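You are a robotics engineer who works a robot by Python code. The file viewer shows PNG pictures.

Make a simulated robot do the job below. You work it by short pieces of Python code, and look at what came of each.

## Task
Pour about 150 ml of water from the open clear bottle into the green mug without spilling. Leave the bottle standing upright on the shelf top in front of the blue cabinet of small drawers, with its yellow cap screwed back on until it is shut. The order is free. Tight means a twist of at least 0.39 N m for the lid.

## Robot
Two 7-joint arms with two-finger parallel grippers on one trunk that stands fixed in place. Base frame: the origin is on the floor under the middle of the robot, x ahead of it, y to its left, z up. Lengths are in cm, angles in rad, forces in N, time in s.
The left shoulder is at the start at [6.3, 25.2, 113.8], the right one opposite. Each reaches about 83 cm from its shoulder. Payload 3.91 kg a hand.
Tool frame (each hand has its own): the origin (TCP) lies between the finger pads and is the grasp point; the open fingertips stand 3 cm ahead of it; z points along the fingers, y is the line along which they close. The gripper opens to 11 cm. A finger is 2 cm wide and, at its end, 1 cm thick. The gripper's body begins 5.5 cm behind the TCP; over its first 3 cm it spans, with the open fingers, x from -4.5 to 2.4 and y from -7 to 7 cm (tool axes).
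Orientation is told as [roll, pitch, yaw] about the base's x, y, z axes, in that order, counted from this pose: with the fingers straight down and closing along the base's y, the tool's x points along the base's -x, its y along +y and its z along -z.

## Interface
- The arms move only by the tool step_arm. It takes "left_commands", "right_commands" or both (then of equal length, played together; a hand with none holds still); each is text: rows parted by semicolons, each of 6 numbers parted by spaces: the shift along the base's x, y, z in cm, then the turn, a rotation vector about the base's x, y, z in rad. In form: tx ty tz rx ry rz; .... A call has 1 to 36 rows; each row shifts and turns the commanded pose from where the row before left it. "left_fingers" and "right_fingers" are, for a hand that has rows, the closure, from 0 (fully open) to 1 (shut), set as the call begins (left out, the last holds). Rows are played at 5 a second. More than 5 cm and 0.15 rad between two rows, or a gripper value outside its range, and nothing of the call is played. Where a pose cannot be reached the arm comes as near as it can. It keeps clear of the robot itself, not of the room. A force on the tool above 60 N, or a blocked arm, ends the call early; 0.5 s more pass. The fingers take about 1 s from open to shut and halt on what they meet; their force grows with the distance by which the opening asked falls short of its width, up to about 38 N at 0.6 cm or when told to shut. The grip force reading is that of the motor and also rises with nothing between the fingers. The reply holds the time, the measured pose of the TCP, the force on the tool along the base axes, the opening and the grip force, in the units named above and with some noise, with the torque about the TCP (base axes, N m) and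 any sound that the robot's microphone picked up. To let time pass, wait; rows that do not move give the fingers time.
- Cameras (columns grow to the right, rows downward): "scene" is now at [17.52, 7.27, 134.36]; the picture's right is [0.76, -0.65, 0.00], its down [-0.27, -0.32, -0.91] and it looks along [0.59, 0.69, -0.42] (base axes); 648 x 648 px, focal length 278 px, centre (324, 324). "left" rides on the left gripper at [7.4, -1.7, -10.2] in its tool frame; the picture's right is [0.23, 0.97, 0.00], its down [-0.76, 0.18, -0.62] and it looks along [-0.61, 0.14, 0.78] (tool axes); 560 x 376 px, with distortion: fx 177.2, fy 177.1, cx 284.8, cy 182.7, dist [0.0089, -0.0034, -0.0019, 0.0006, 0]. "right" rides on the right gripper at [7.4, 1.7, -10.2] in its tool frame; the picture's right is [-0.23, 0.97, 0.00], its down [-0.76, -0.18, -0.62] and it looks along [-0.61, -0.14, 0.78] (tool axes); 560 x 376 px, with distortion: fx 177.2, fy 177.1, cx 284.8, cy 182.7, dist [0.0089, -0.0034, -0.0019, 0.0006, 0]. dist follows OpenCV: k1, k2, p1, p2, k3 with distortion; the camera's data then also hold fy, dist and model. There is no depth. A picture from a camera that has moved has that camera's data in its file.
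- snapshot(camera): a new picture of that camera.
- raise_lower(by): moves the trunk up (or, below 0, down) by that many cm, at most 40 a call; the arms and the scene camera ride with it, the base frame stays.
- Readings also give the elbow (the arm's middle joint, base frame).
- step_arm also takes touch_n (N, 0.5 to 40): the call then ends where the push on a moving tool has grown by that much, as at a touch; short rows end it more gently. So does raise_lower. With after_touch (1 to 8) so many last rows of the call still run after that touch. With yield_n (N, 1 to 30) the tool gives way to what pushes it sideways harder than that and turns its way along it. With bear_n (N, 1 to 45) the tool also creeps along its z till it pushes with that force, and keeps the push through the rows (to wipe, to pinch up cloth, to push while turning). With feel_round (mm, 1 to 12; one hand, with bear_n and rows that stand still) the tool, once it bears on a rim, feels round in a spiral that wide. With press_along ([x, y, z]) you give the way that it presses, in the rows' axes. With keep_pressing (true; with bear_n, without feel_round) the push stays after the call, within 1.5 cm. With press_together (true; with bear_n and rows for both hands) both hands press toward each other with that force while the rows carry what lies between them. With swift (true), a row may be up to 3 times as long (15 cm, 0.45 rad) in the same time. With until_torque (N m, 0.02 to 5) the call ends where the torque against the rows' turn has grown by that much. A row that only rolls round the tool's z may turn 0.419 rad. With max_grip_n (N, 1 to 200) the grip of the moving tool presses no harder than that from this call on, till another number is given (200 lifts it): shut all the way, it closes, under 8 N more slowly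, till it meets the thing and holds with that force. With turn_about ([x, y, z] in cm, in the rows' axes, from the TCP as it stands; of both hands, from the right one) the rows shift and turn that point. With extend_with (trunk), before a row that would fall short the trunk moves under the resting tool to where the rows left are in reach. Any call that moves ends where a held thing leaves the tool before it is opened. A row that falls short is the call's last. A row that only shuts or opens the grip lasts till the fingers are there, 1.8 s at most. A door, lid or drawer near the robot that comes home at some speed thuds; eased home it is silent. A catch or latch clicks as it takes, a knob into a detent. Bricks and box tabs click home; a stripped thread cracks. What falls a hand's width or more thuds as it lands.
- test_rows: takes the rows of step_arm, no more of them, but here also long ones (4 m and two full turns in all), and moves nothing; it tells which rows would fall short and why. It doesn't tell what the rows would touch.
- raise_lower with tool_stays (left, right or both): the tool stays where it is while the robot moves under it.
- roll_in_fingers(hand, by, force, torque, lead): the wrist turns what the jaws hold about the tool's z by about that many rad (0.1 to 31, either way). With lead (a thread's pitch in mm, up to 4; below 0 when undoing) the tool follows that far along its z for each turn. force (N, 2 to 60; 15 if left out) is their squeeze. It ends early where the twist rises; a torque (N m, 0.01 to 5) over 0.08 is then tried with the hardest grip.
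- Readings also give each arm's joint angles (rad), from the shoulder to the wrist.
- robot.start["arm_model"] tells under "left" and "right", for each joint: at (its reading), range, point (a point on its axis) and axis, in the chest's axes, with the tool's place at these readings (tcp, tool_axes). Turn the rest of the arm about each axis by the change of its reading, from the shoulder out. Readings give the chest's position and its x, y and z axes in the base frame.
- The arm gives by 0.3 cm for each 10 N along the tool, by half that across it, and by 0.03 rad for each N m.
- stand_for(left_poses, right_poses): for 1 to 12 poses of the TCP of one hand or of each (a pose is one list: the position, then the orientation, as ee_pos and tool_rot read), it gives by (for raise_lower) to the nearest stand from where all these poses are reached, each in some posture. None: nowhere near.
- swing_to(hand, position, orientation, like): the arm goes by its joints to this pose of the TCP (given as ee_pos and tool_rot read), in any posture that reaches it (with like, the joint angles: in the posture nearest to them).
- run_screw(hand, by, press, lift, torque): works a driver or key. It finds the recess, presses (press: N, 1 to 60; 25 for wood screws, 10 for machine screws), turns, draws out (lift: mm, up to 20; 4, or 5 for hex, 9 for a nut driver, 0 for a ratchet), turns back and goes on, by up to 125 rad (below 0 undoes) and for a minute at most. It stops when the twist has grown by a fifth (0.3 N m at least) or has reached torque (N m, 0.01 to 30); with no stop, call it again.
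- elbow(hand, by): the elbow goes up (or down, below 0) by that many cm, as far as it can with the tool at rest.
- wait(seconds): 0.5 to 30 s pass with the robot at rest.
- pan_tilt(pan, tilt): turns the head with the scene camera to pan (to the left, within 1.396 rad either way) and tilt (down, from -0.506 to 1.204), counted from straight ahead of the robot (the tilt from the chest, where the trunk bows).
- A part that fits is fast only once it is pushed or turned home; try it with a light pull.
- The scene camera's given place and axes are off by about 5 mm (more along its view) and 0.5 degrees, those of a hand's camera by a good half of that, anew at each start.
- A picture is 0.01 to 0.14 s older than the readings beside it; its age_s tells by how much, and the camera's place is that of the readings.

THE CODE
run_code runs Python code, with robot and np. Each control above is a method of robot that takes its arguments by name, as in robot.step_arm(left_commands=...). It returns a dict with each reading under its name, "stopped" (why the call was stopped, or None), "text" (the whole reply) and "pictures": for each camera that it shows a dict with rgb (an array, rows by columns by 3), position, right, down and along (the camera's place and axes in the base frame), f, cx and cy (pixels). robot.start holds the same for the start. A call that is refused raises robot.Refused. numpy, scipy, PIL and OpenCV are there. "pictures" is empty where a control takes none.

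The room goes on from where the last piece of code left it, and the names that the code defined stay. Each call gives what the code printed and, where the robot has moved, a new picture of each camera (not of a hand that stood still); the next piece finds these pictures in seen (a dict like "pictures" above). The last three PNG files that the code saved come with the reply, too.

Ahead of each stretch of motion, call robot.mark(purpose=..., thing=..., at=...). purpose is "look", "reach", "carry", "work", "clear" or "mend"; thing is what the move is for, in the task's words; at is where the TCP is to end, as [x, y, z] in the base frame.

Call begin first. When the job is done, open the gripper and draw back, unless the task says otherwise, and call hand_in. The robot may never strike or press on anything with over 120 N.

Request:
begin()

```text
The code runs in /workdir/runs/start0.
time: 0.0
left_ee_pos: [32.99, 51.25, 121.17]
left_tool_rot: [0.001, -0.002, 0.001]
left_contact_force: [-0.3, 0.6, -0.3]
left_ft_torque: [-0.01, -0.05, 0.03]
left_grip_width: 10.99
left_gripper_force: 0.1
left_joint angles: [0.791, 2.073, 0.054, 1.751, 2.135, -1.85, 0.194]
left_elbow: [3.99, 54.16, 130.26]
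right_ee_pos: [36.49, 2.82, 124.51]
right_tool_rot: [0.0, 0.001, 0.0]
right_contact_force: [-0.5, 0.6, -0.3]
right_ft_torque: [0.02, -0.01, -0.01]
right_grip_width: 11.01
right_gripper_force: 0.0
right_joint angles: [2.478, 0.065, -1.141, 1.511, -1.108, 2.011, -1.491]
right_elbow: [35.88, -24.57, 129.13]
trunk travel left (down, up): [-40.2, 11.3]
chest position: [4.61, -0.02, 114.63]
chest axes: [[0.8939, 0.0002, -0.4484], [-0.0002, 1.0, 0.0], [0.4484, 0.0001, 0.8939]]
head pan, tilt: [0.866, 0.435]
at 0 s; pictures: scene, right, left
```

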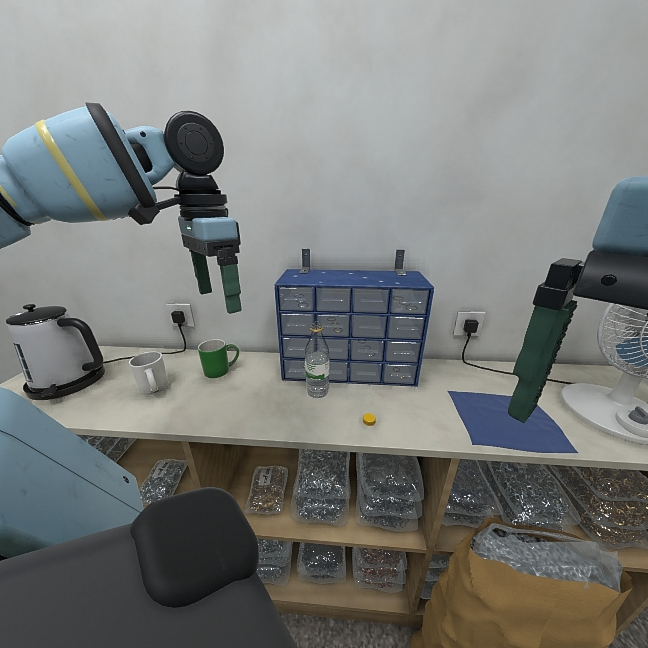

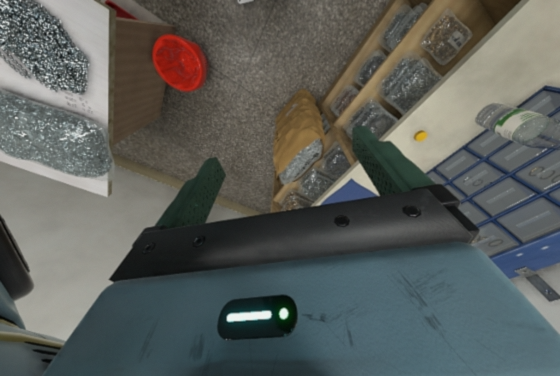

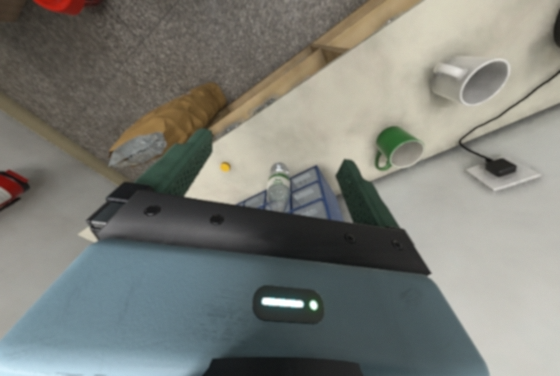

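```python
import numpy as np, cv2
from PIL import Image
S=robot.start
print(S.keys())
for k,v in S['pictures'].items():
    print(k,{a:(b if a!='rgb' else b.shape) for a,b in v.items()})
print(S['arm_model'])
def crop(p,x0,y0,x1,y1,s,name):
    im=Image.fromarray(p['rgb'][y0:y1,x0:x1]).resize(((x1-x0)*s,(y1-y0)*s),Image.BICUBIC); im.save(name)
P=S['pictures']
crop(P['scene'],260,280,420,440,6,'a.png')
crop(P['right'],400,70,560,190,6,'b.png')
crop(P['left'],200,100,440,230,4,'c.png')
```

```text
dict_keys(['stopped', 'text', 'time', 'left_ee_pos', 'left_tool_rot', 'left_contact_force', 'left_ft_torque', 'left_grip_width', 'left_gripper_force', 'left_joint angles', 'left_elbow', 'right_ee_pos', 'right_tool_rot', 'right_contact_force', 'right_ft_torque', 'right_grip_width', 'right_gripper_force', 'right_joint angles', 'right_elbow', 'trunk travel left (down, up)', 'chest position', 'chest axes', 'head pan, tilt', 'pictures', 'arm_model'])
scene {'position': array([ 17.52,   7.27, 134.36]), 'right': array([ 0.7618, -0.6478,  0.    ]), 'down': array([-0.2732, -0.3213, -0.9067]), 'along': array([ 0.5874,  0.6907, -0.4218]), 'f': 277.9, 'cx': 324.0, 'cy': 324.0, 'age_s': 0.029, 'rgb': (648, 648, 3)}
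right {'position': array([ 29.  ,   4.42, 134.63]), 'right': array([ 2.270e-01,  9.739e-01, -4.000e-04]), 'down': array([ 0.7622, -0.1774,  0.6227]), 'along': array([ 0.6063, -0.1416, -0.7825]), 'f': 177.2, 'cx': 284.8, 'cy': 182.7, 'fy': 177.1, 'dist': array([ 0.0089, -0.0034, -0.0019,  0.0006,  0.    ]), 'model': 'radial', 'age_s': 0.038, 'rgb': (376, 560, 3)}
left {'position': array([ 25.66,  49.48, 131.37]), 'right': array([-2.284e-01,  9.736e-01, -1.000e-04]), 'down': array([0.76  , 0.1784, 0.6248]), 'along': array([ 0.6083,  0.1428, -0.7808]), 'f': 177.2, 'cx': 284.8, 'cy': 182.7, 'fy': 177.1, 'dist': array([ 0.0089, -0.0034, -0.0019,  0.0006,  0.    ]), 'model': 'radial', 'age_s': 0.034, 'rgb': (376, 560, 3)}
{'left': {'at': [0.79098, 2.07397, 0.05428, 1.75109, 2.13524, -1.85005, 0.19338], 'range': [[-1.15192, 2.96706], [-0.40143, 2.56563], [-2.56563, 2.56563], [0.03491, 2.51327], [-2.86234, 2.86234], [-2.00713, 2.00713], [-3.00197, 3.00197]], 'point': [[2.0, 18.2, 0.0], [2.0, 25.2, 0.0], [-1.42, 33.95, 3.39], [-7.41, 54.28, 13.52], [-0.99, 55.05, 21.51], [14.03, 51.23, 35.51], [16.51, 51.24, 30.6]], 'axis': [[0.0, -1.0, 0.0], [0.7032, 0.0, 0.711], [0.3429, -0.876, -0.3391], [0.66, 0.4815, -0.5766], [-0.7191, 0.1827, -0.6705], [-0.1693, -0.9818, -0.086], [-0.4497, -0.0007, 0.8932]], 'slides': [False, False, False, False, False, False, False], 'tcp': [22.58, 51.25, 18.54], 'tool_axes': [[-0.8932, -0.0023, -0.4497], [-0.0024, 1.0, -0.0004], [0.4497, 0.0007, -0.8932]]}, 'right': {'at': [2.47872, 0.06405, -1.14162, 1.51215, -1.10898, 2.00992, -1.49016], 'range': [[-1.15192, 2.96706], [-0.40143, 2.56563], [-2.56563, 2.56563], [0.03491, 2.51327], [-2.86234, 2.86234], [-2.00713, 2.00713], [-3.00197, 3.00197]], 'point': [[2.0, -18.2, 0.0], [2.0, -25.2, 0.0], [8.13, -25.84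, 7.85], [21.56, -24.61, 27.08], [20.94, -16.09, 32.8], [15.59, 2.76, 40.06], [18.06, 2.76, 35.15]], 'axis': [[0.0, -1.0, 0.0], [0.7882, 0.0, -0.6154], [0.6141, -0.0639, 0.7866], [-0.7331, -0.4153, 0.5386], [-0.2558, 0.9021, 0.3475], [-0.8908, -0.0804, -0.4472], [0.4487, 0.0001, -0.8937]], 'slides': [False, False, False, False, False, False, False], 'tcp': [24.12, 2.76, 23.08], 'tool_axes': [[-0.8937, 0.0002, -0.4487], [0.0001, 1.0, 0.0002], [0.4487, 0.0001, -0.8937]]}}
at 0 s; pictures: a.png, b.png, c.png
```

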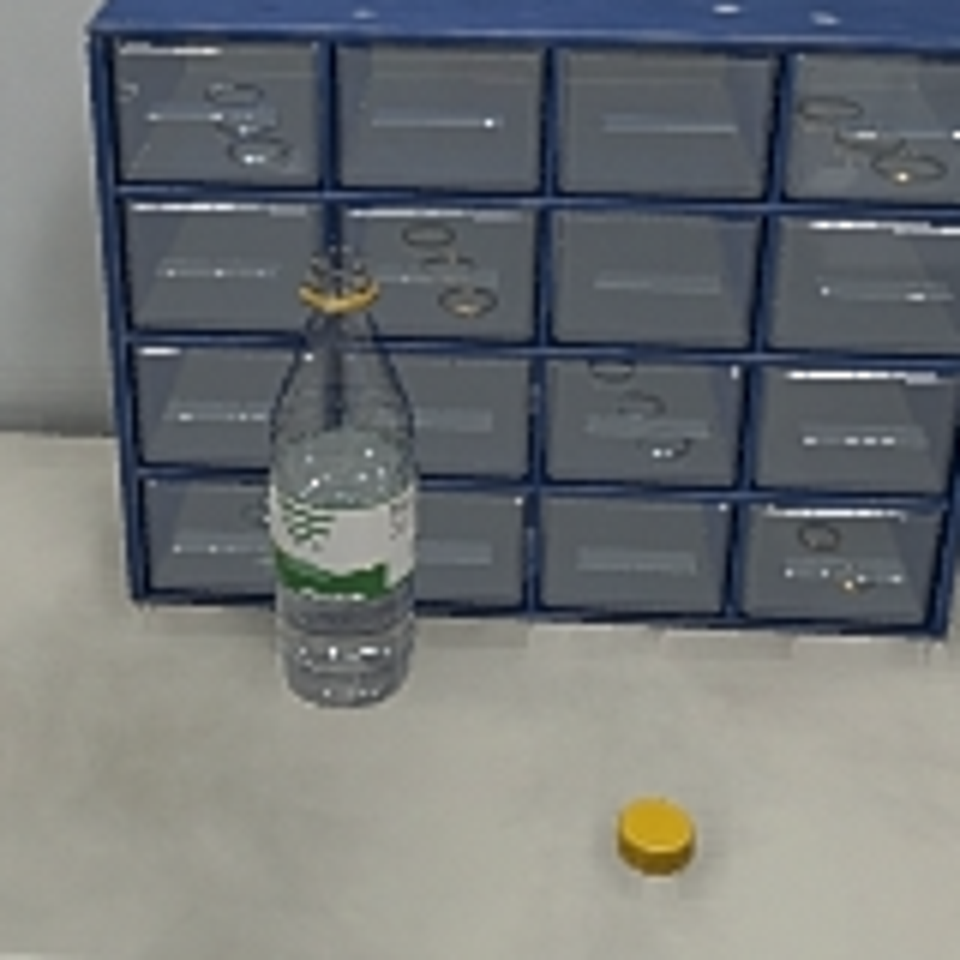

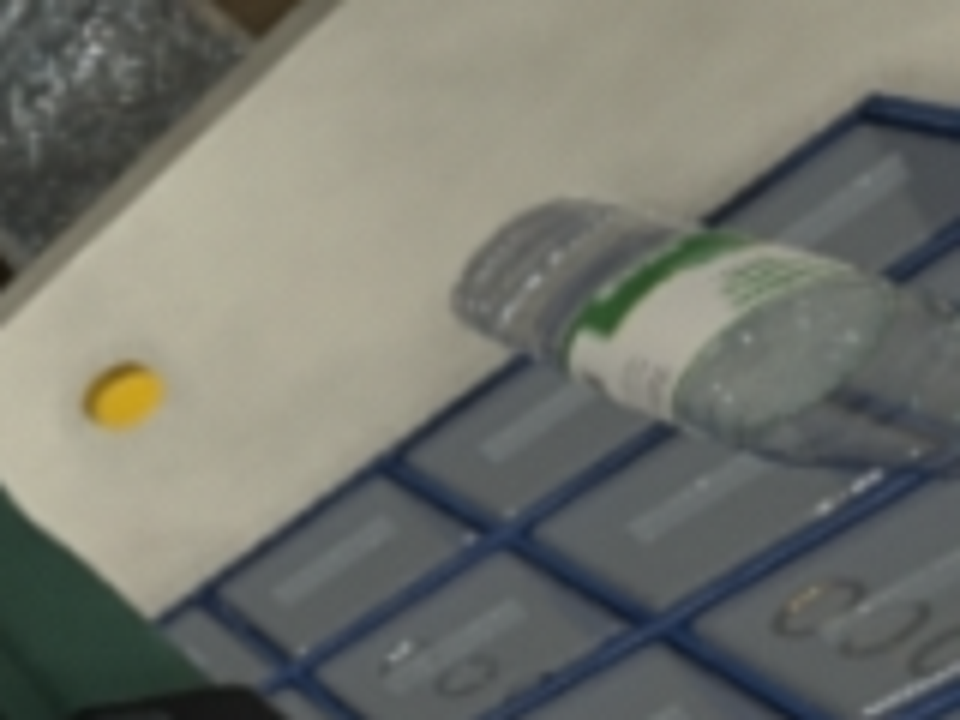

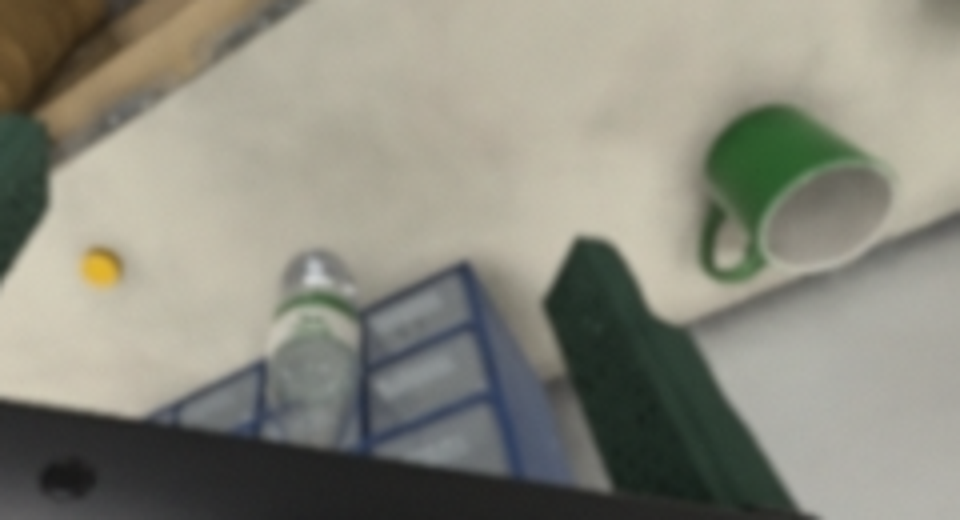

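```python
from scipy.spatial.transform import Rotation as Rot
from scipy.optimize import least_squares
def Kd(p):
    K=np.array([[p['f'],0,p['cx']],[0,p.get('fy',p['f']),p['cy']],[0,0,1.]])
    d=np.array(p.get('dist',np.zeros(5)),float)
    return K,d
def Rc(p):
    R=np.array([p['right'],p['down'],p['along']],float).T
    u,s,vt=np.linalg.svd(R); return u@vt
def ray(p,u,v):
    K,d=Kd(p)
    x=cv2.undistortPoints(np.array([[[u,v]]],float),K,d)[0,0]
    r=Rc(p)@np.array([x[0],x[1],1]); return np.array(p['position'],float),r/np.linalg.norm(r)
def proj(p,X):
    X=np.atleast_2d(np.array(X,float)); K,d=Kd(p)
    Xc=(X-p['position'])@Rc(p)
    return cv2.projectPoints(Xc,np.zeros(3),np.zeros(3),K,d)[0][:,0]
def tri(obs):
    A=np.zeros((3,3));b=np.zeros(3)
    for p,u,v in obs:
        o,r=ray(p,u,v);M=np.eye(3)-np.outer(r,r);A+=M;b+=M@o
    X=np.linalg.solve(A,b)
    return X,[np.round(proj(p,X)[0]-[u,v],1) for p,u,v in obs]
def onz(p,u,v,z):
    o,r=ray(p,u,v);return o+r*(z-o[2])/r[2]
np.set_printoptions(precision=2,suppress=True,linewidth=150)
sc,ri,le=P['scene'],P['right'],P['left']
# pixel convention: continuous coordinates (pixel centre = i+0.5)
print('cap top',tri([(sc,260+656/6,280+824/6),(ri,400+128/6,70+399/6),(le,200+100/4,100+268/4)]))
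print('cab corner',tri([(sc,260+133/6,280+603/6),(ri,400+870/6,70+95/6),(le,200+466/4,100+262/4)]))
crop(sc,110,320,270,410,6,'a.png')
crop(le,360,40,530,190,6,'b.png')
```

```text
cap top (array([59.16, 38.6 , 85.8 ]), [array([2.3, 0.9]), array([ 2.2, -0.5]), array([ 0.3, -0.5])])
cab corner (array([52.33, 66.07, 84.83]), [array([ 2.6, -0.5]), array([ 2.3, -0.9]), array([ 0.8, -1.7])])
at 0 s; pictures: a.png, b.png
```

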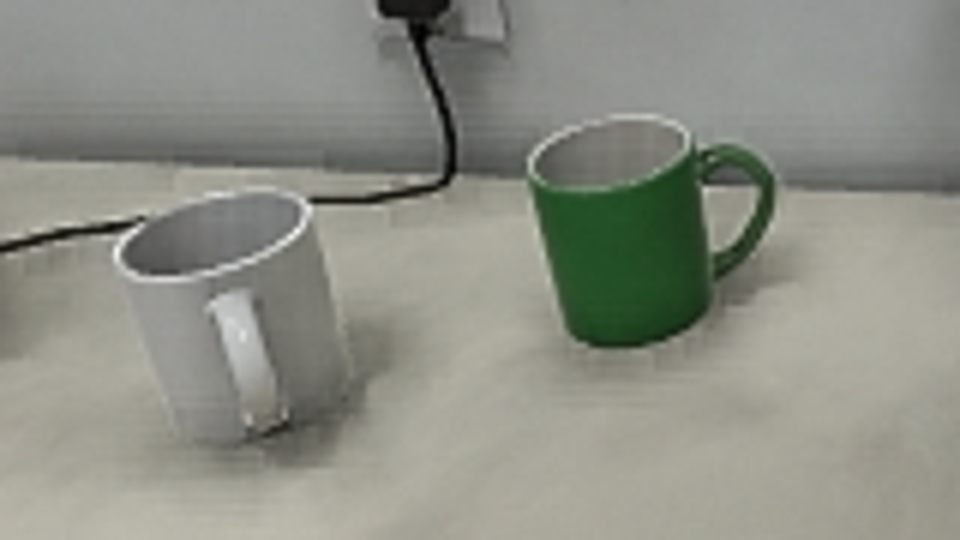

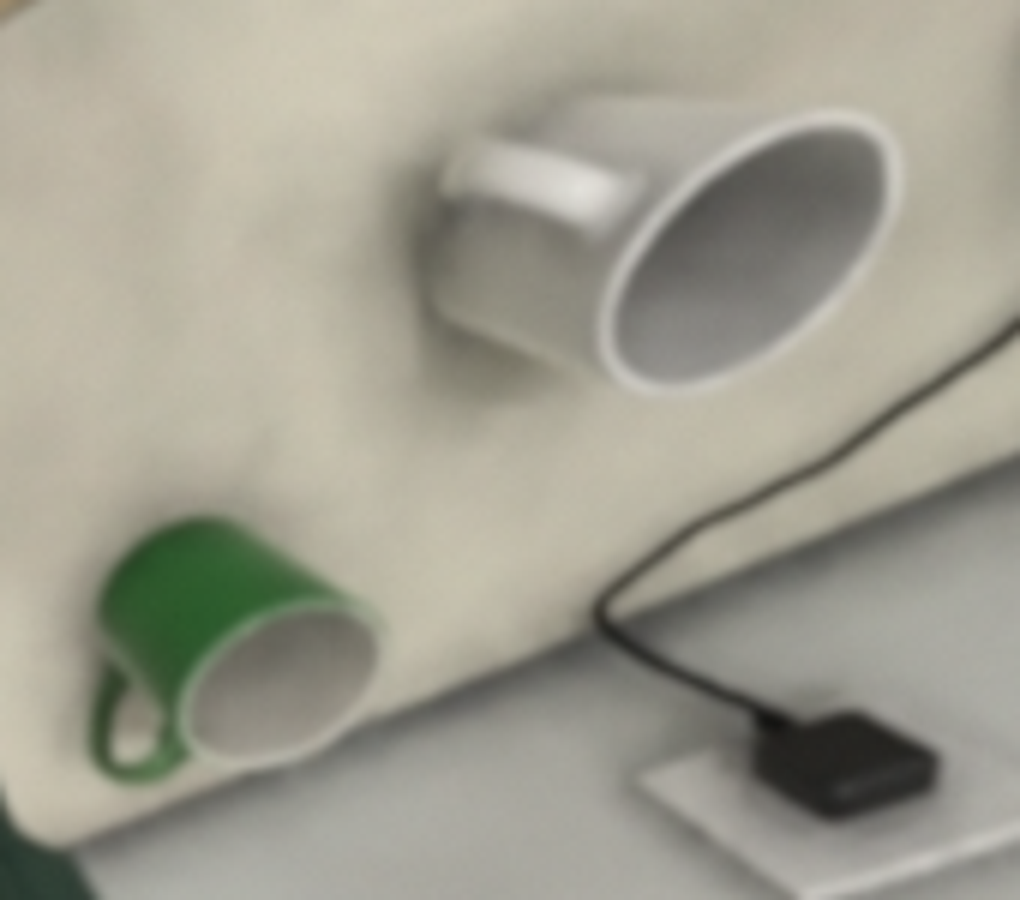

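```python
def avg(cam,n=6):
    ps=[robot.snapshot(camera=cam)['pictures'][cam] for i in range(n)]
    p=dict(ps[-1]); p['rgb']=np.clip(np.mean([q['rgb'].astype(float) for q in ps],0)+0.5,0,255).astype(np.uint8)
    for k in ['position','right','down','along']: p[k]=np.mean([q[k] for q in ps],0)
    return p
sc0=avg('scene');ri0=avg('right');le0=avg('left')
print(sc0['position'],ri0['position'],le0['position'])
print('mug rim',tri([(sc,110+610/6,320+153/6),(le,360+281/6,40+684/6)]))
print('white rim',tri([(sc,110+213/6,320+234/6),(le,360+750/6,40+252/6)]))
Z=84.5
for n,(u,v) in dict(edgeL=(90,431),edgeM=(330,445),edgeR=(620,464),cabL=(282,380.5),cabR=(418,386),wallL=(140,347),wallR=(500,362),botfront=(317.5,398),cloth1=(448,391),cloth2=(472,445),kettle=(60,392)).items():
    print(n,onz(sc,u,v,Z))
# top view
xs=np.arange(-20,120,0.15);ys=np.arange(120,-20,-0.15)
X,Y=np.meshgrid(xs,ys)
pts=np.stack([X.ravel(),Y.ravel(),np.full(X.size,Z)],1)
Xc=(pts-sc0['position'])@Rc(sc0)
uv=(Xc[:,:2]/np.maximum(Xc[:,2:],1e-3)*sc0['f']+324-0.5).astype(np.float32).reshape(*X.shape,2)
top=cv2.remap(sc0['rgb'],uv[...,0],uv[...,1],cv2.INTER_LINEAR)
for g in range(-20,121,10):
    a=int((g+20)/.15);b=int((120-g)/.15)
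    cv2.line(top,(a,0),(a,top.shape[0]),(255,0,0),1);cv2.line(top,(0,b),(top.shape[1],b),(255,0,0),1)
    cv2.putText(top,str(g),(a+2,12),0,0.4,(255,255,0));cv2.putText(top,str(g),(2,b-2),0,0.4,(255,255,0))
Image.fromarray(top).save('a.png')
crop(sc0,290,312,346,404,11,'b.png')
crop(ri0,465,92,560,160,10,'c.png')
```

```text
[ 17.52   7.27 134.36] [ 29.     4.42 134.63] [ 25.66  49.48 131.37]
mug rim (array([38.76, 81.73, 94.96]), [array([ 1.7, -0.8]), array([ 1.4, -2. ])])
white rim (array([22.76, 86.93, 94.16]), [array([ 2.2, -0.1]), array([ 3.4, -2.7])])
edgeL [ 7.22 79.22 84.5 ]
edgeM [47.13 40.05 84.5 ]
edgeR [89.09 -1.88 84.5 ]
cabL [51.8  66.77 84.5 ]
cabR [80.17 39.22 84.5 ]
wallL [ 23.58 116.96  84.5 ]
wallR [111.85  28.88  84.5 ]
botfront [54.87 53.9  84.5 ]
cloth1 [84.59 32.51 84.5 ]
cloth2 [70.9  19.84 84.5 ]
kettle [  1.78 102.36  84.5 ]
at 0 s; pictures: a.png, b.png, c.png
```

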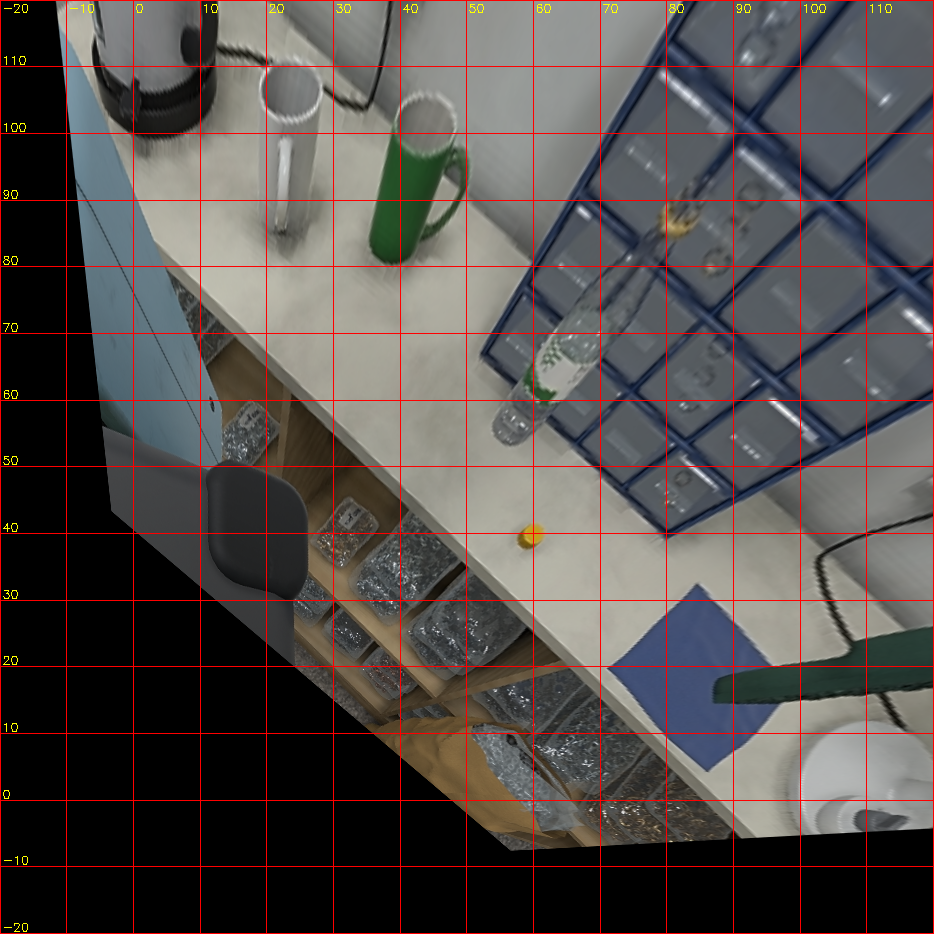

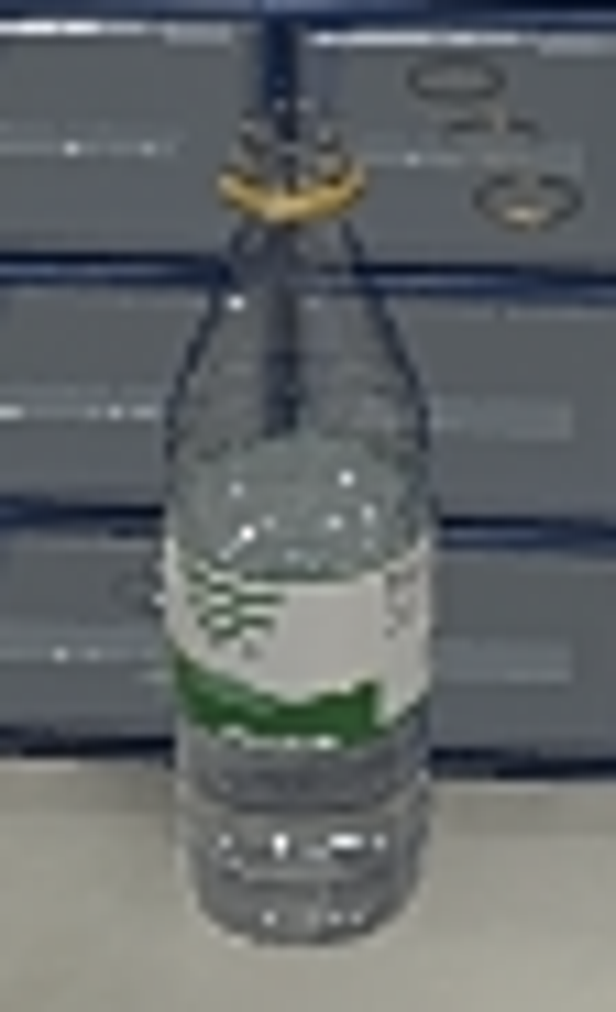

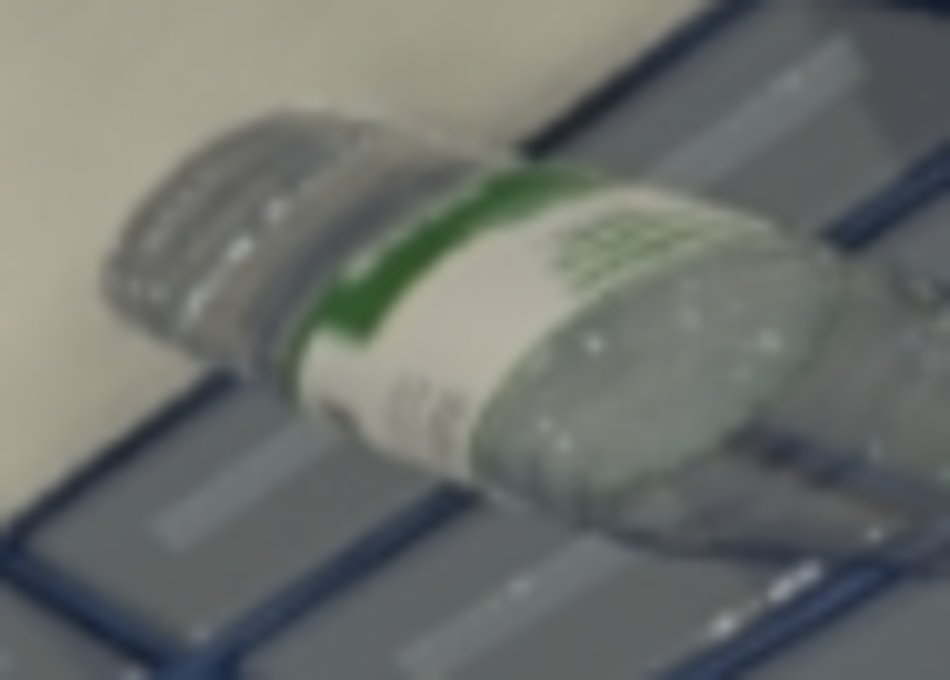

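```python
print('label top',tri([(sc,317.3,358.4),(ri,530.5,129.8),(le,279,193)]))
def onaxis(p,u,v,c):
    o,r=ray(p,u,v);t=((np.array(c)-o[:2])@r[:2])/(r[:2]@r[:2]);X=o+t*r
    return np.array([X[2],np.cross(r[:2]/np.linalg.norm(r[:2]),X[:2]-c)])
c=tri([(sc,317.3,358.4),(le,279,193)])[0];print(c)
c=c[:2]
for n,(a,b) in dict(ringL=(220,180),ringR=(364,178),topL=(238,140),topR=(340,140),neckL=(238,230),neckR=(345,225),shL=(172,395),shR=(422,395),labL=(165,530),labR=(435,525),lab2L=(173,680),lab2R=(433,680),botL=(182,860),botR=(428,860)).items():
    print(n,onaxis(sc,290+a/11,312+b/11,c))
crop(le0,250,150,330,225,12,'a.png')
crop(sc0,262,240,446,400,5,'b.png')
for nm,(u,v) in dict(cabtopL=(275.5,284),cabtopR=(433.5,287.5)).items():
    o,r=ray(sc,u,v);t=(119-o[0]-o[1])/(r[0]+r[1]);print(nm,o+t*r)
```

```text
label top (array([56.94, 55.38, 95.6 ]), [array([ 2.4, -0.4]), array([ 2.6, -1.1]), array([ 0.6, -1.1])])
[56.32 55.2  96.2 ]
ringL [104.55   1.96]
ringR [104.54  -1.26]
topL [105.52   1.54]
topR [105.48  -0.73]
neckL [103.28   1.58]
neckR [103.36  -0.83]
shL [99.1   3.18]
shR [98.99 -2.6 ]
labL [95.46  3.45]
labR [95.47 -2.93]
lab2L [91.2   3.38]
lab2R [91.06 -2.92]
botL [85.8  3.3]
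botR [85.65 -2.84]
cabtopL [ 52.14  66.86 113.94]
cabtopR [ 79.61  39.39 114.01]
at 0 s; pictures: a.png, b.png
```

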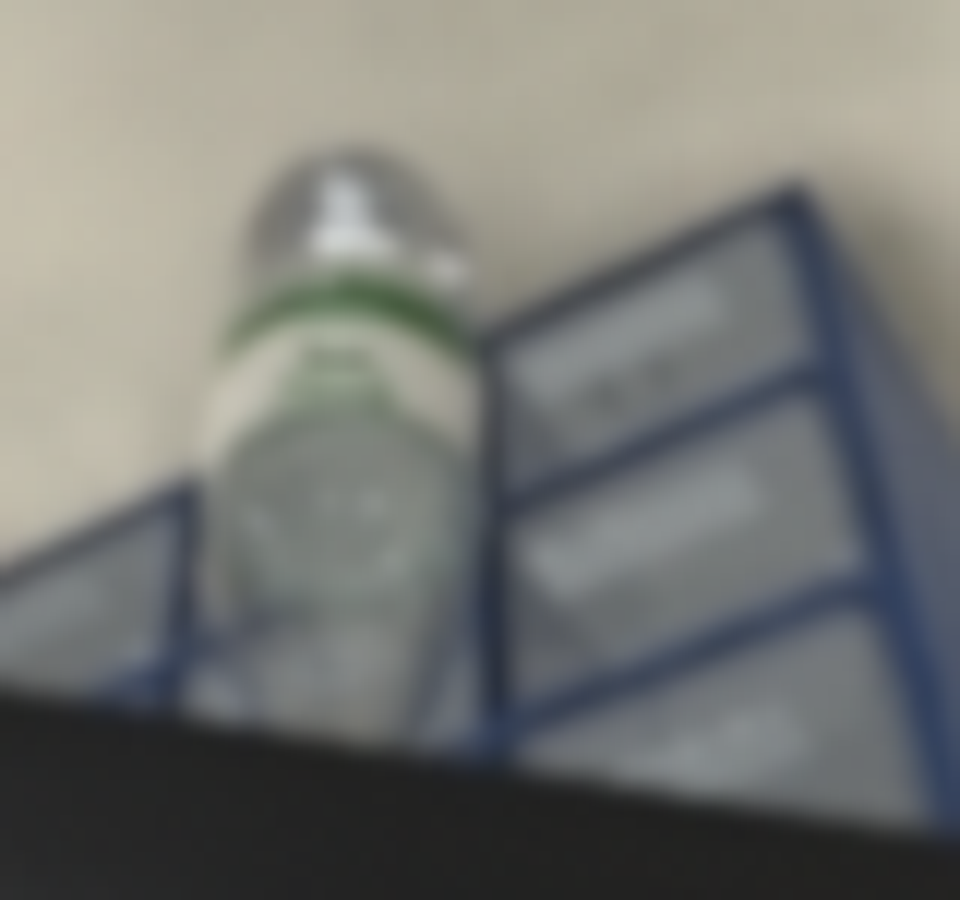

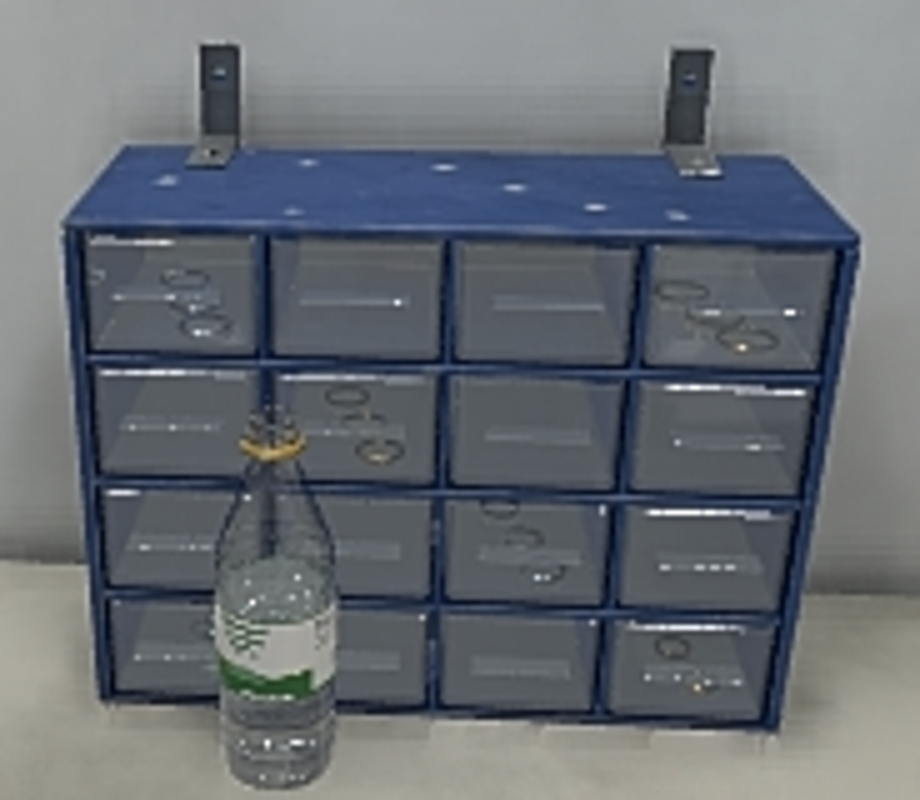

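```python
R0=np.diag([-1.,1,-1])
def R_of(rpy): return Rot.from_euler('xyz',rpy).as_matrix()@R0
def rpy_of(R): return Rot.from_matrix(R@R0).as_euler('xyz')
def sd(s,d,z): return np.array([(s+d)/2**.5,(d-s)/2**.5,z])
def tosd(X): X=np.array(X,float); return np.array([(X[0]-X[1])/2**.5,(X[0]+X[1])/2**.5,X[2]])
def Rside(yaw,down,camup=False):
    R=R_of([0,-(np.pi/2-np.radians(down)),np.radians(yaw)])
    return R@np.diag([-1.,-1,1]) if camup else R
def pose(X,R): return [float(a) for a in X]+[float(a) for a in rpy_of(R)]
for d in [65,67,69,71,73,76]:
  for dn in [2,12]:
    r=robot.stand_for(right_poses=[pose(sd(21,d,94),Rside(46,dn))])
    print(d,dn,r['text'])
print(robot.stand_for(right_poses=[pose([59.2,38.6,87],Rside(46,80))])['text'])
for dn in [2,15,25,35]:
  for cu in [False,True]:
    print(dn,cu,robot.stand_for(left_poses=[pose([56.4,55.3,94],Rside(45,dn,cu))])['text'])
```

```text
65 2 by: None
65 12 by: None
67 2 by: None
67 12 by: None
69 2 by: None
69 12 by: None
71 2 by: None
71 12 by: None
73 2 by: None
73 12 by: None
76 2 by: None
76 12 by: None
by: None
2 False by: 0.0
2 True by: 0.0
15 False by: 0.0
15 True by: 0.0
25 False by: 0.0
25 True by: 0.0
35 False by: 0.0
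35 True by: 0.0
at 0 s; pictures: scene
```

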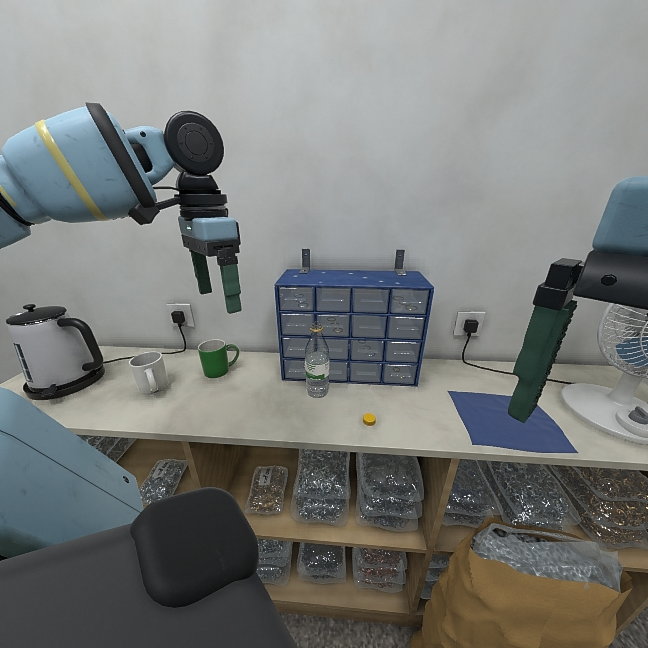

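```python
AM=S['arm_model']
def fk(hand,q,st=None,allp=False):
    st=st or S; m=AM[hand]; R=np.eye(3);t=np.zeros(3);pts=[]
    for i in range(7):
        a=np.array(m['axis'][i]);a=a/np.linalg.norm(a);p=np.array(m['point'][i])
        pts.append(R@p+t)
        Ri=Rot.from_rotvec(a*(q[i]-m['at'][i])).as_matrix()
        t=t+R@(p-Ri@p);R=R@Ri
    C=np.array(st['chest axes']).T;c=np.array(st['chest position'])
    X=C@(R@np.array(m['tcp'])+t)+c;RR=C@R@np.array(m['tool_axes']).T
    if allp: return X,RR,np.array([C@p+c for p in pts])
    return X,RR
print(fk('left',S['left_joint angles']))
def rv(R): return Rot.from_matrix(R).as_rotvec()
def RV(v): return Rot.from_rotvec(v).as_matrix()
def ik(hand,q,X,R,it=30):
    q=np.array(q,float);rg=np.array(AM[hand]['range'])
    for k in range(it):
        x,r=fk(hand,q);e=np.r_[(X-x)/30,rv(R@r.T)]
        if np.linalg.norm(e)<1e-4:break
        J=np.zeros((6,7))
        for i in range(7):
            d=q.copy();d[i]+=1e-4;x2,r2=fk(hand,d);J[:,i]=np.r_[(x2-x)/30,rv(r2@r.T)]/1e-4
        q=np.clip(q+J.T@np.linalg.solve(J@J.T+1e-4*np.eye(6),e),rg[:,0],rg[:,1])
    return q,np.linalg.norm(e)
def follow(hand,q,wps):
    x,r=fk(hand,q)
    for nm,X,R in wps:
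        n=int(max(np.linalg.norm(X-x)/4,np.linalg.norm(rv(R@r.T))/0.15))+1
        w=rv(R@r.T);em=0
        for i in range(1,n+1):
            q,e=ik(hand,q,x+(X-x)*i/n,RV(w*i/n)@r);em=max(em,e)
        x,r=X,R
        print(nm,q,round(em,3),'elbow',fk(hand,q,allp=True)[2][3])
    return q
def rows_txt(x,r,wps):
    out=[]
    for w in wps:
        X,R=w[-2],w[-1]
        out.append(' '.join('%.5f'%a for a in np.r_[X-x,rv(R@r.T)]));x,r=X,R
    return '; '.join(out)
B=np.array([56.5,55.3]);M=np.array([38.8,81.7])
Rg=Rside(45,12,True)
def hdir(a): return np.array([np.cos(np.radians(a)),np.sin(np.radians(a)),0])
def pourpose(tilt,az,lip,Rup,L=14.0,rl=1.15):
    u=hdir(az);ax=np.cross([0,0,1],u);T=RV(ax*np.radians(tilt))
    return np.array(lip)-T@(np.array([0,0,L])+u*rl),T@Rup
lip=np.r_[M,97]-hdir(107)*1.0
H=np.array([40,15,92.])
wps=[('pre',np.r_[B,92]-Rg[:,2]*14,Rg),('grasp',np.r_[B,92],Rg),('lift',sd(-5,73,95),Rg),
 ('p50',*pourpose(50,107,lip+[0,-2,6],Rg)),('p85',*pourpose(85,107,lip,Rg)),('p50',*pourpose(50,107,lip+[0,-2,6],Rg)),
 ('back',sd(-8,66,95),Rside(30,12,True)),('hand',H,Rside(-45,12,True))]
q=follow('left',S['left_joint angles'],wps)
xL,rL=np.array(S['left_ee_pos']),R_of(S['left_tool_rot'])
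xR,rR=np.array(S['right_ee_pos']),R_of(S['right_tool_rot'])
print(robot.test_rows(left_commands=rows_txt(xL,rL,wps))['text'])
for yaw in [70,90,105]:
  for cu in [False,True]:
    w=[('r',H+[0,0,4]-hdir(yaw)*10,Rside(yaw,0,cu)),('r',H+[0,0,4],Rside(yaw,0,cu))]
    follow('right',S['right_joint angles'],w)
    print(yaw,cu,robot.test_rows(right_commands=rows_txt(xR,rR,w))['text'])
```

```text
(array([ 33.11,  51.24, 121.05]), array([[-1., -0.,  0.],
       [-0.,  1., -0.],
       [-0., -0., -1.]]))
pre [-0.48  2.57  0.04  2.29  0.37 -1.64 -0.28] 0.0 elbow [ 30.85  43.2  127.67]
grasp [-0.6   2.51  0.    1.81  0.28 -1.25 -0.34] 0.0 elbow [ 31.35  44.75 124.27]
lift [-0.37  2.43 -0.18  2.13  0.17 -1.4  -0.3 ] 0.0 elbow [ 26.88  47.21 128.3 ]
p50 [ 0.51  2.06 -0.9   1.9  -0.46 -0.46  0.38] 0.0 elbow [  7.69  55.7  127.28]
p85 [ 1.5   1.91 -1.46  1.74 -0.72  0.1   0.81] 0.0 elbow [ -0.57  57.55 118.29]
p50 [ 0.39  2.11 -0.85  1.9  -0.54 -0.51  0.54] 0.0 elbow [  9.56  54.95 128.6 ]
back [-0.18  2.27 -0.47  2.37 -0.32 -1.49 -0.35] 0.0 elbow [ 20.85  51.53 128.35]
hand [-0.7   2.57  0.16  2.46 -0.99 -1.25 -0.64] 0.032 elbow [ 33.41  42.92 122.25]
left hand would fall short: row 8 (row 8: joint 4 at its end (1 is at the shoulder); short by 20.8 cm and 0.716 rad; another posture of the arm reaches the last pose; with extend_with the robot looks for a place from which the rows are in reach)
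r [ 0.99  0.58 -1.15  2.28 -2.86  0.33 -2.69] 0.021 elbow [ 22.14 -41.26  89.01]
r [ 1.07  0.27 -1.18  2.01 -2.86  0.39 -2.74] 0.0 elbow [ 25.98 -31.54  87.41]
70 False right hand would fall short: row 1, 2 (row 1: the arm would meet the robot's body; short by 25.6 cm and 1.693 rad; another posture of the arm reaches the last pose; with extend_with the robot looks for a place from which the rows are in reach)
r [ 0.85  0.52 -1.    2.28 -2.56  0.4   0.07] 0.0 elbow [ 19.15 -39.46  86.32]
r [ 0.94  0.21 -1.05  2.01 -2.63  0.45  0.05] 0.0 elbow [ 22.78 -29.62  84.94]
70 True every row is in reach
r [ 1.87  0.61 -1.95  2.   -2.15 -0.37 -2.92] 0.0 elbow [ 34.7  -41.99 107.9 ]
r [ 1.69  0.36 -1.73  1.84 -2.11 -0.17 -3.  ] 0.0 elbow [ 36.52 -34.04 102.25]
90 False right hand would fall short: row 1, 2 (row 1: the arm would meet the robot's body; short by 24.3 cm and 1.763 rad; another posture of the arm reaches the last pose; with extend_with the robot looks for a place from which the rows are in reach)
r [ 1.11  0.56 -1.05  2.   -1.18  0.48 -1.06] 0.0 elbow [ 25.41 -40.76  91.07]
r [ 1.26  0.32 -1.24  1.84 -1.38  0.32 -0.87] 0.0 elbow [ 30.27 -32.99  91.68]
90 True every row is in reach
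r [ 0.82 -0.09 -0.28  1.72 -1.57  1.53 -3.  ] 1.202 elbow [ 20.51 -21.52  83.67]
r [ 0.89 -0.08 -0.61  1.66 -1.57  1.2  -3.  ] 1.201 elbow [ 22.24 -20.95  84.62]
105 False right hand would fall short: row 1, 2 (row 1: joint 7 at its end (1 is at the shoulder); short by 7.3 cm and 0.559 rad; another posture of the arm reaches the last pose; with extend_with the robot looks for a place from which the rows are in reach)
r [ 1.21  0.44 -1.    1.72 -0.89  0.87 -1.31] 0.0 elbow [ 28.7  -37.16  91.9 ]
r [ 1.26  0.24 -1.13  1.66 -1.01  0.7  -1.23] 0.0 elbow [ 30.78 -30.42  91.48]
105 True every row is in reach
at 0 s; pictures: scene
```

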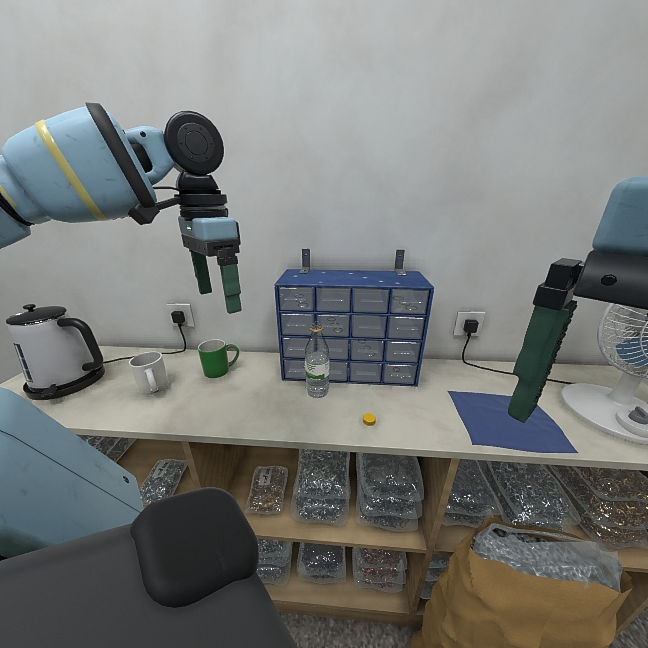

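```python
def overlay(p,box,s,lines,name,col=(255,0,0)):
    x0,y0,x1,y1=box
    im=np.array(Image.fromarray(p['rgb'][y0:y1,x0:x1]).resize(((x1-x0)*s,(y1-y0)*s),Image.BICUBIC))
    for L in lines:
        uv=(proj(p,L)-[x0,y0])*s
        cv2.polylines(im,[np.round(uv*16).astype(np.int32)],False,col,1,cv2.LINE_AA,4)
    Image.fromarray(im).save(name)
def boxl(X,R,xr,yr,zr):
    out=[]
    for z in zr: out.append(np.array([[xr[0],yr[0],z],[xr[1],yr[0],z],[xr[1],yr[1],z],[xr[0],yr[1],z],[xr[0],yr[0],z]])@R.T+X)
    return out
overlay(sc0,(120,100,270,320),4,boxl(xL,rL,(-4.5,2.4),(-7,7),(-5.5,-8.5))+boxl(xL,rL,(-1,1),(5.5,6.5),(3,))+boxl(xL,rL,(-1,1),(-5.5,-6.5),(3,)),'a.png')
overlay(sc0,(480,160,648,440),3,boxl(xR,rR,(-4.5,2.4),(-7,7),(-5.5,-8.5))+boxl(xR,rR,(-1,1),(5.5,6.5),(3,)),'b.png')
for H in [np.array([50,14,96.]),np.array([48,8,96.]),np.array([52,18,97.])]:
  for yl,yr in [(-45,105),(-60,95)]:
    w=wps[:-1]+[('m',np.array([50,35,97.]),Rside(-10,12,True)),('hand',H,Rside(yl,12,True))]
    print(H,yl,robot.test_rows(left_commands=rows_txt(xL,rL,w))['text'])
    w=[('r',H+[0,0,4]-hdir(yr)*10,Rside(yr,0,True)),('r',H+[0,0,4],Rside(yr,0,True))]
    print('   ',yr,robot.test_rows(right_commands=rows_txt(xR,rR,w))['text'])
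```

```text
[50. 14. 96.] -45 every row is in reach
    105 every row is in reach
[50. 14. 96.] -60 every row is in reach
    95 every row is in reach
[48.  8. 96.] -45 every row is in reach
    105 every row is in reach
[48.  8. 96.] -60 every row is in reach
    95 every row is in reach
[52. 18. 97.] -45 every row is in reach
    105 every row is in reach
[52. 18. 97.] -60 every row is in reach
    95 every row is in reach
at 0 s; pictures: scene, a.png, b.png
```

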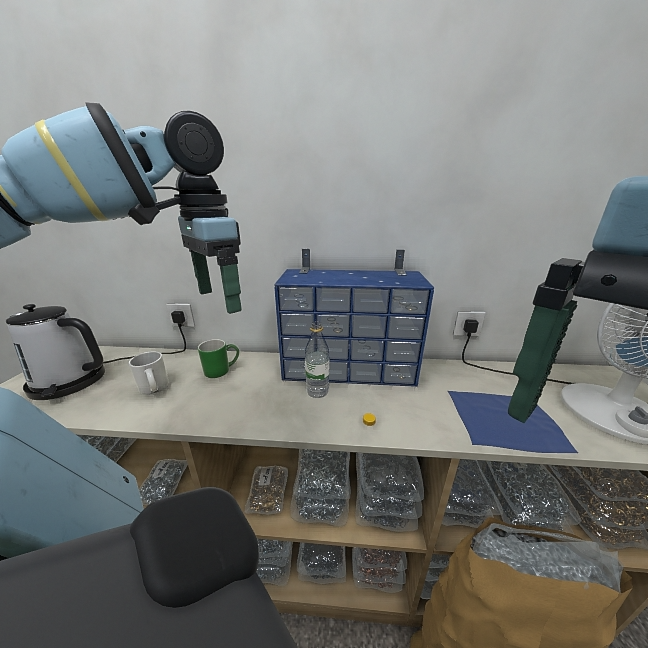

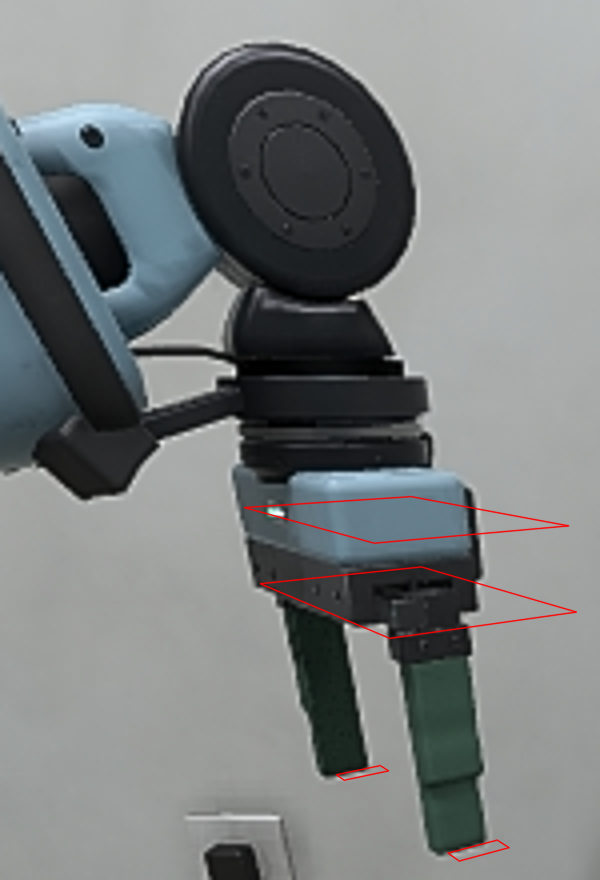

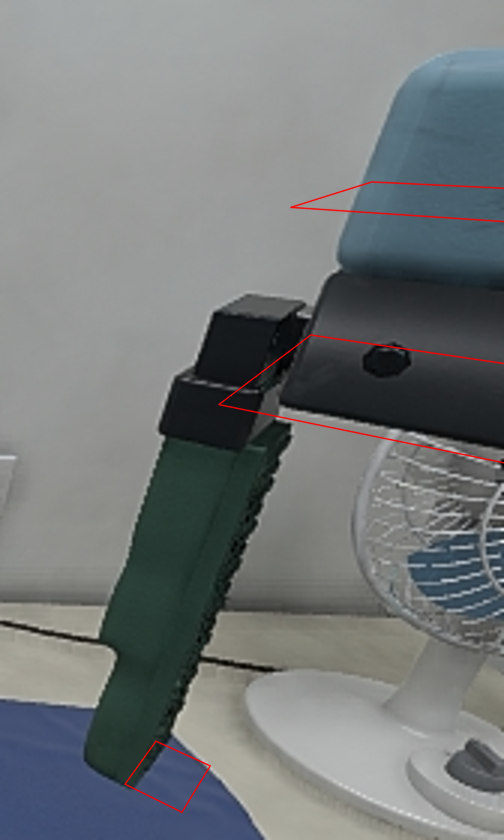

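```python
from scipy.interpolate import CubicSpline, PchipInterpolator
from scipy.spatial.transform import RotationSpline, Slerp
cmd={'left':(xL.copy(),rL.copy()),'right':(xR.copy(),rR.copy())}
def ease(n,ramp=0.25):
    t=(np.arange(n)+0.5)/n;v=np.minimum(1,np.minimum(t,1-t)/ramp+0.08);return np.cumsum(v)/v.sum()
def path(hand,wps,n=None,vmax=3.5,wmax=0.135,start=None,ramp=0.25):
    x,r=start or cmd[hand]
    Xs=np.array([x]+[w[0] for w in wps]);Rs=Rot.from_matrix([r]+[w[1] for w in wps])
    seg=[max(np.linalg.norm(Xs[i+1]-Xs[i])/vmax,(Rs[i+1]*Rs[i].inv()).magnitude()/wmax,1e-3) for i in range(len(wps))]
    T=np.r_[0,np.cumsum(seg)]
    fx=PchipInterpolator(T,Xs);fr=Slerp(T,Rs)
    m=n or max(2,int(np.ceil(T[-1]/(1-ramp*0.85))))
    while True:
        tt=np.minimum(ease(m,ramp)*T[-1],T[-1]);ps=[(fx(t),fr(t).as_matrix()) for t in tt]
        a=[(x,r)]+ps
        ok=all(np.linalg.norm(a[i+1][0]-a[i][0])<4.9 and np.linalg.norm(rv(a[i+1][1]@a[i][1].T))<0.148 for i in range(m))
        if ok or n: return ps
        m+=1
def show(r,hands=('left',)):
    print('t',r['time'],'stopped',r['stopped'])
    for h in hands: print(h,r[h+'_ee_pos'],r[h+'_tool_rot'],'F',r[h+'_contact_force'],'T',r[h+'_ft_torque'],'w',r[h+'_grip_width'],r[h+'_gripper_force'],'q',r[h+'_joint angles'],'elb',r[h+'_elbow'])
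    for k in r:
        if k not in S: print('  ',k,':',r[k])
def meas(r,h): return np.array(r[h+'_ee_pos']),R_of(r[h+'_tool_rot'])
def play(left=None,right=None,test=False,quiet=False,**kw):
    global last
    a={}
    if left: a['left_commands']=rows_txt(*cmd['left'],left)
    if right: a['right_commands']=rows_txt(*cmd['right'],right)
    if test: return robot.test_rows(**a)['text']
    r=robot.step_arm(**a,**kw);last=r
    for h,p in (('left',left),('right',right)):
        if p: cmd[h]=meas(r,h) if r['stopped'] else (np.array(p[-1][0]),p[-1][1])
    if not quiet:
        show(r,[h for h,p in (('left',left),('right',right)) if p])
        for h,p in (('left',left),('right',right)):
            if p: m=meas(r,h);print(' err',m[0]-p[-1][0],rv(m[1]@p[-1][1].T)*57.3)
    return r
pre=np.r_[B,92]-Rg[:,2]*13
ps=path('left',[(pre,Rg)]);print(len(ps));t=play(ps,test=True);print(t)
if 'every row' in t:
    robot.mark(purpose='reach',thing='clear bottle',at=[56.5,55.3,92])
    r=play(ps,left_fingers=0.0)
```

```text
24
every row is in reach
t 5.3 stopped None
left [47.57, 46.42, 94.54] [0.029, 1.362, -2.328] F [0.2, -0.4, -0.3] T [0.0, -0.01, 0.0] w 10.99 0.0 q [-0.517, 2.344, 0.18, 2.253, 0.257, -1.682, -0.506] elb [27.65, 48.59, 124.12]
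   left joints allow a turn about the tool's z of : [2.618, -4.014]
 err [ 0.06  0.11 -0.16] [-0.21 -0.27 -0.01]
at 5 s; pictures: scene, left
```

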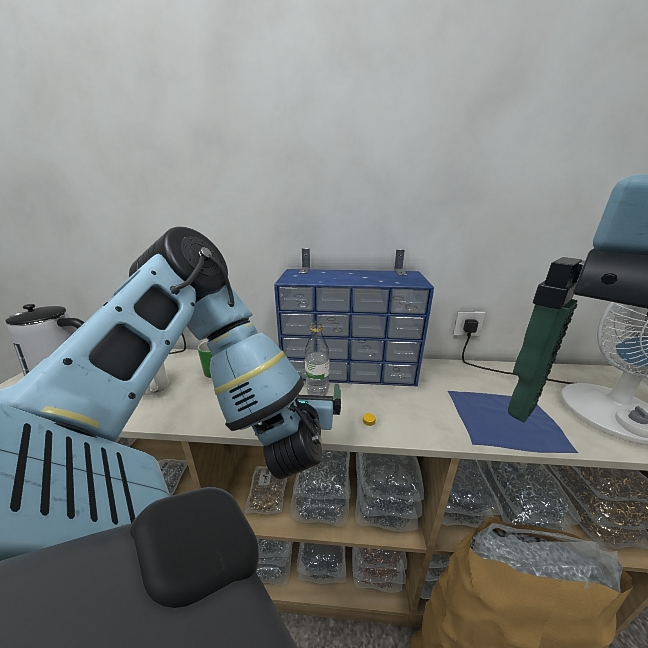

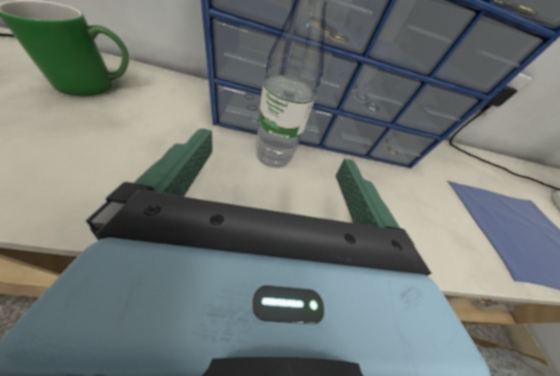

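```python
le1=avg('left');sc1=avg('scene')
print(le1['position'],sc1['position'])
crop(le1,235,0,355,180,6,'a.png')
crop(le1,0,0,150,110,7,'b.png')
crop(le1,190,0,560,200,3,'c.png')
for i in range(2):
    r=robot.wait(seconds=2);print(r['text'] if i==0 else {k:v for k,v in r.items() if 'force' in k or 'mean' in k})
```

```text
[ 40.44  41.63 103.87] [ 17.53   7.27 134.32]
time: 7.3
left_ee_pos: [47.58, 46.4, 94.53]
left_tool_rot: [0.029, 1.362, -2.325]
left_contact_force: [-0.3, 0.4, -0.1]
left_mean force: [-0.02, -0.05, -0.04]
left_ft_torque: [0.01, -0.01, 0.0]
left_grip_width: 10.99
left_gripper_force: 0.1
left_joint angles: [-0.518, 2.344, 0.182, 2.253, 0.257, -1.682, -0.504]
left_elbow: [27.87, 48.68, 124.33]
right_ee_pos: [36.49, 2.81, 124.51]
right_tool_rot: [0.0, 0.001, 0.0]
right_contact_force: [0.3, 0.4, 0.8]
right_mean force: [0.13, -0.07, 0.01]
right_ft_torque: [-0.02, -0.01, -0.05]
right_grip_width: 11.01
right_gripper_force: 0.0
right_joint angles: [2.48, 0.063, -1.141, 1.511, -1.108, 2.011, -1.491]
right_elbow: [35.92, -24.37, 129.03]
trunk travel left (down, up): [-40.2, 11.3]
chest position: [4.62, -0.02, 114.58]
chest axes: [[0.8935, 0.0, -0.449], [0.0, 1.0, 0.0], [0.449, 0.0, 0.8935]]
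head pan, tilt: [0.866, 0.435]
{'left_contact_force': [-0.2, 0.1, -0.1], 'left_mean force': [0.17, 0.12, -0.08], 'left_gripper_force': 0.1, 'right_contact_force': [-0.1, 0.3, -0.4], 'right_mean force': [-0.02, 0.0, -0.04], 'right_gripper_force': 0.1}
at 9 s; pictures: scene, a.png, b.png, c.png
```

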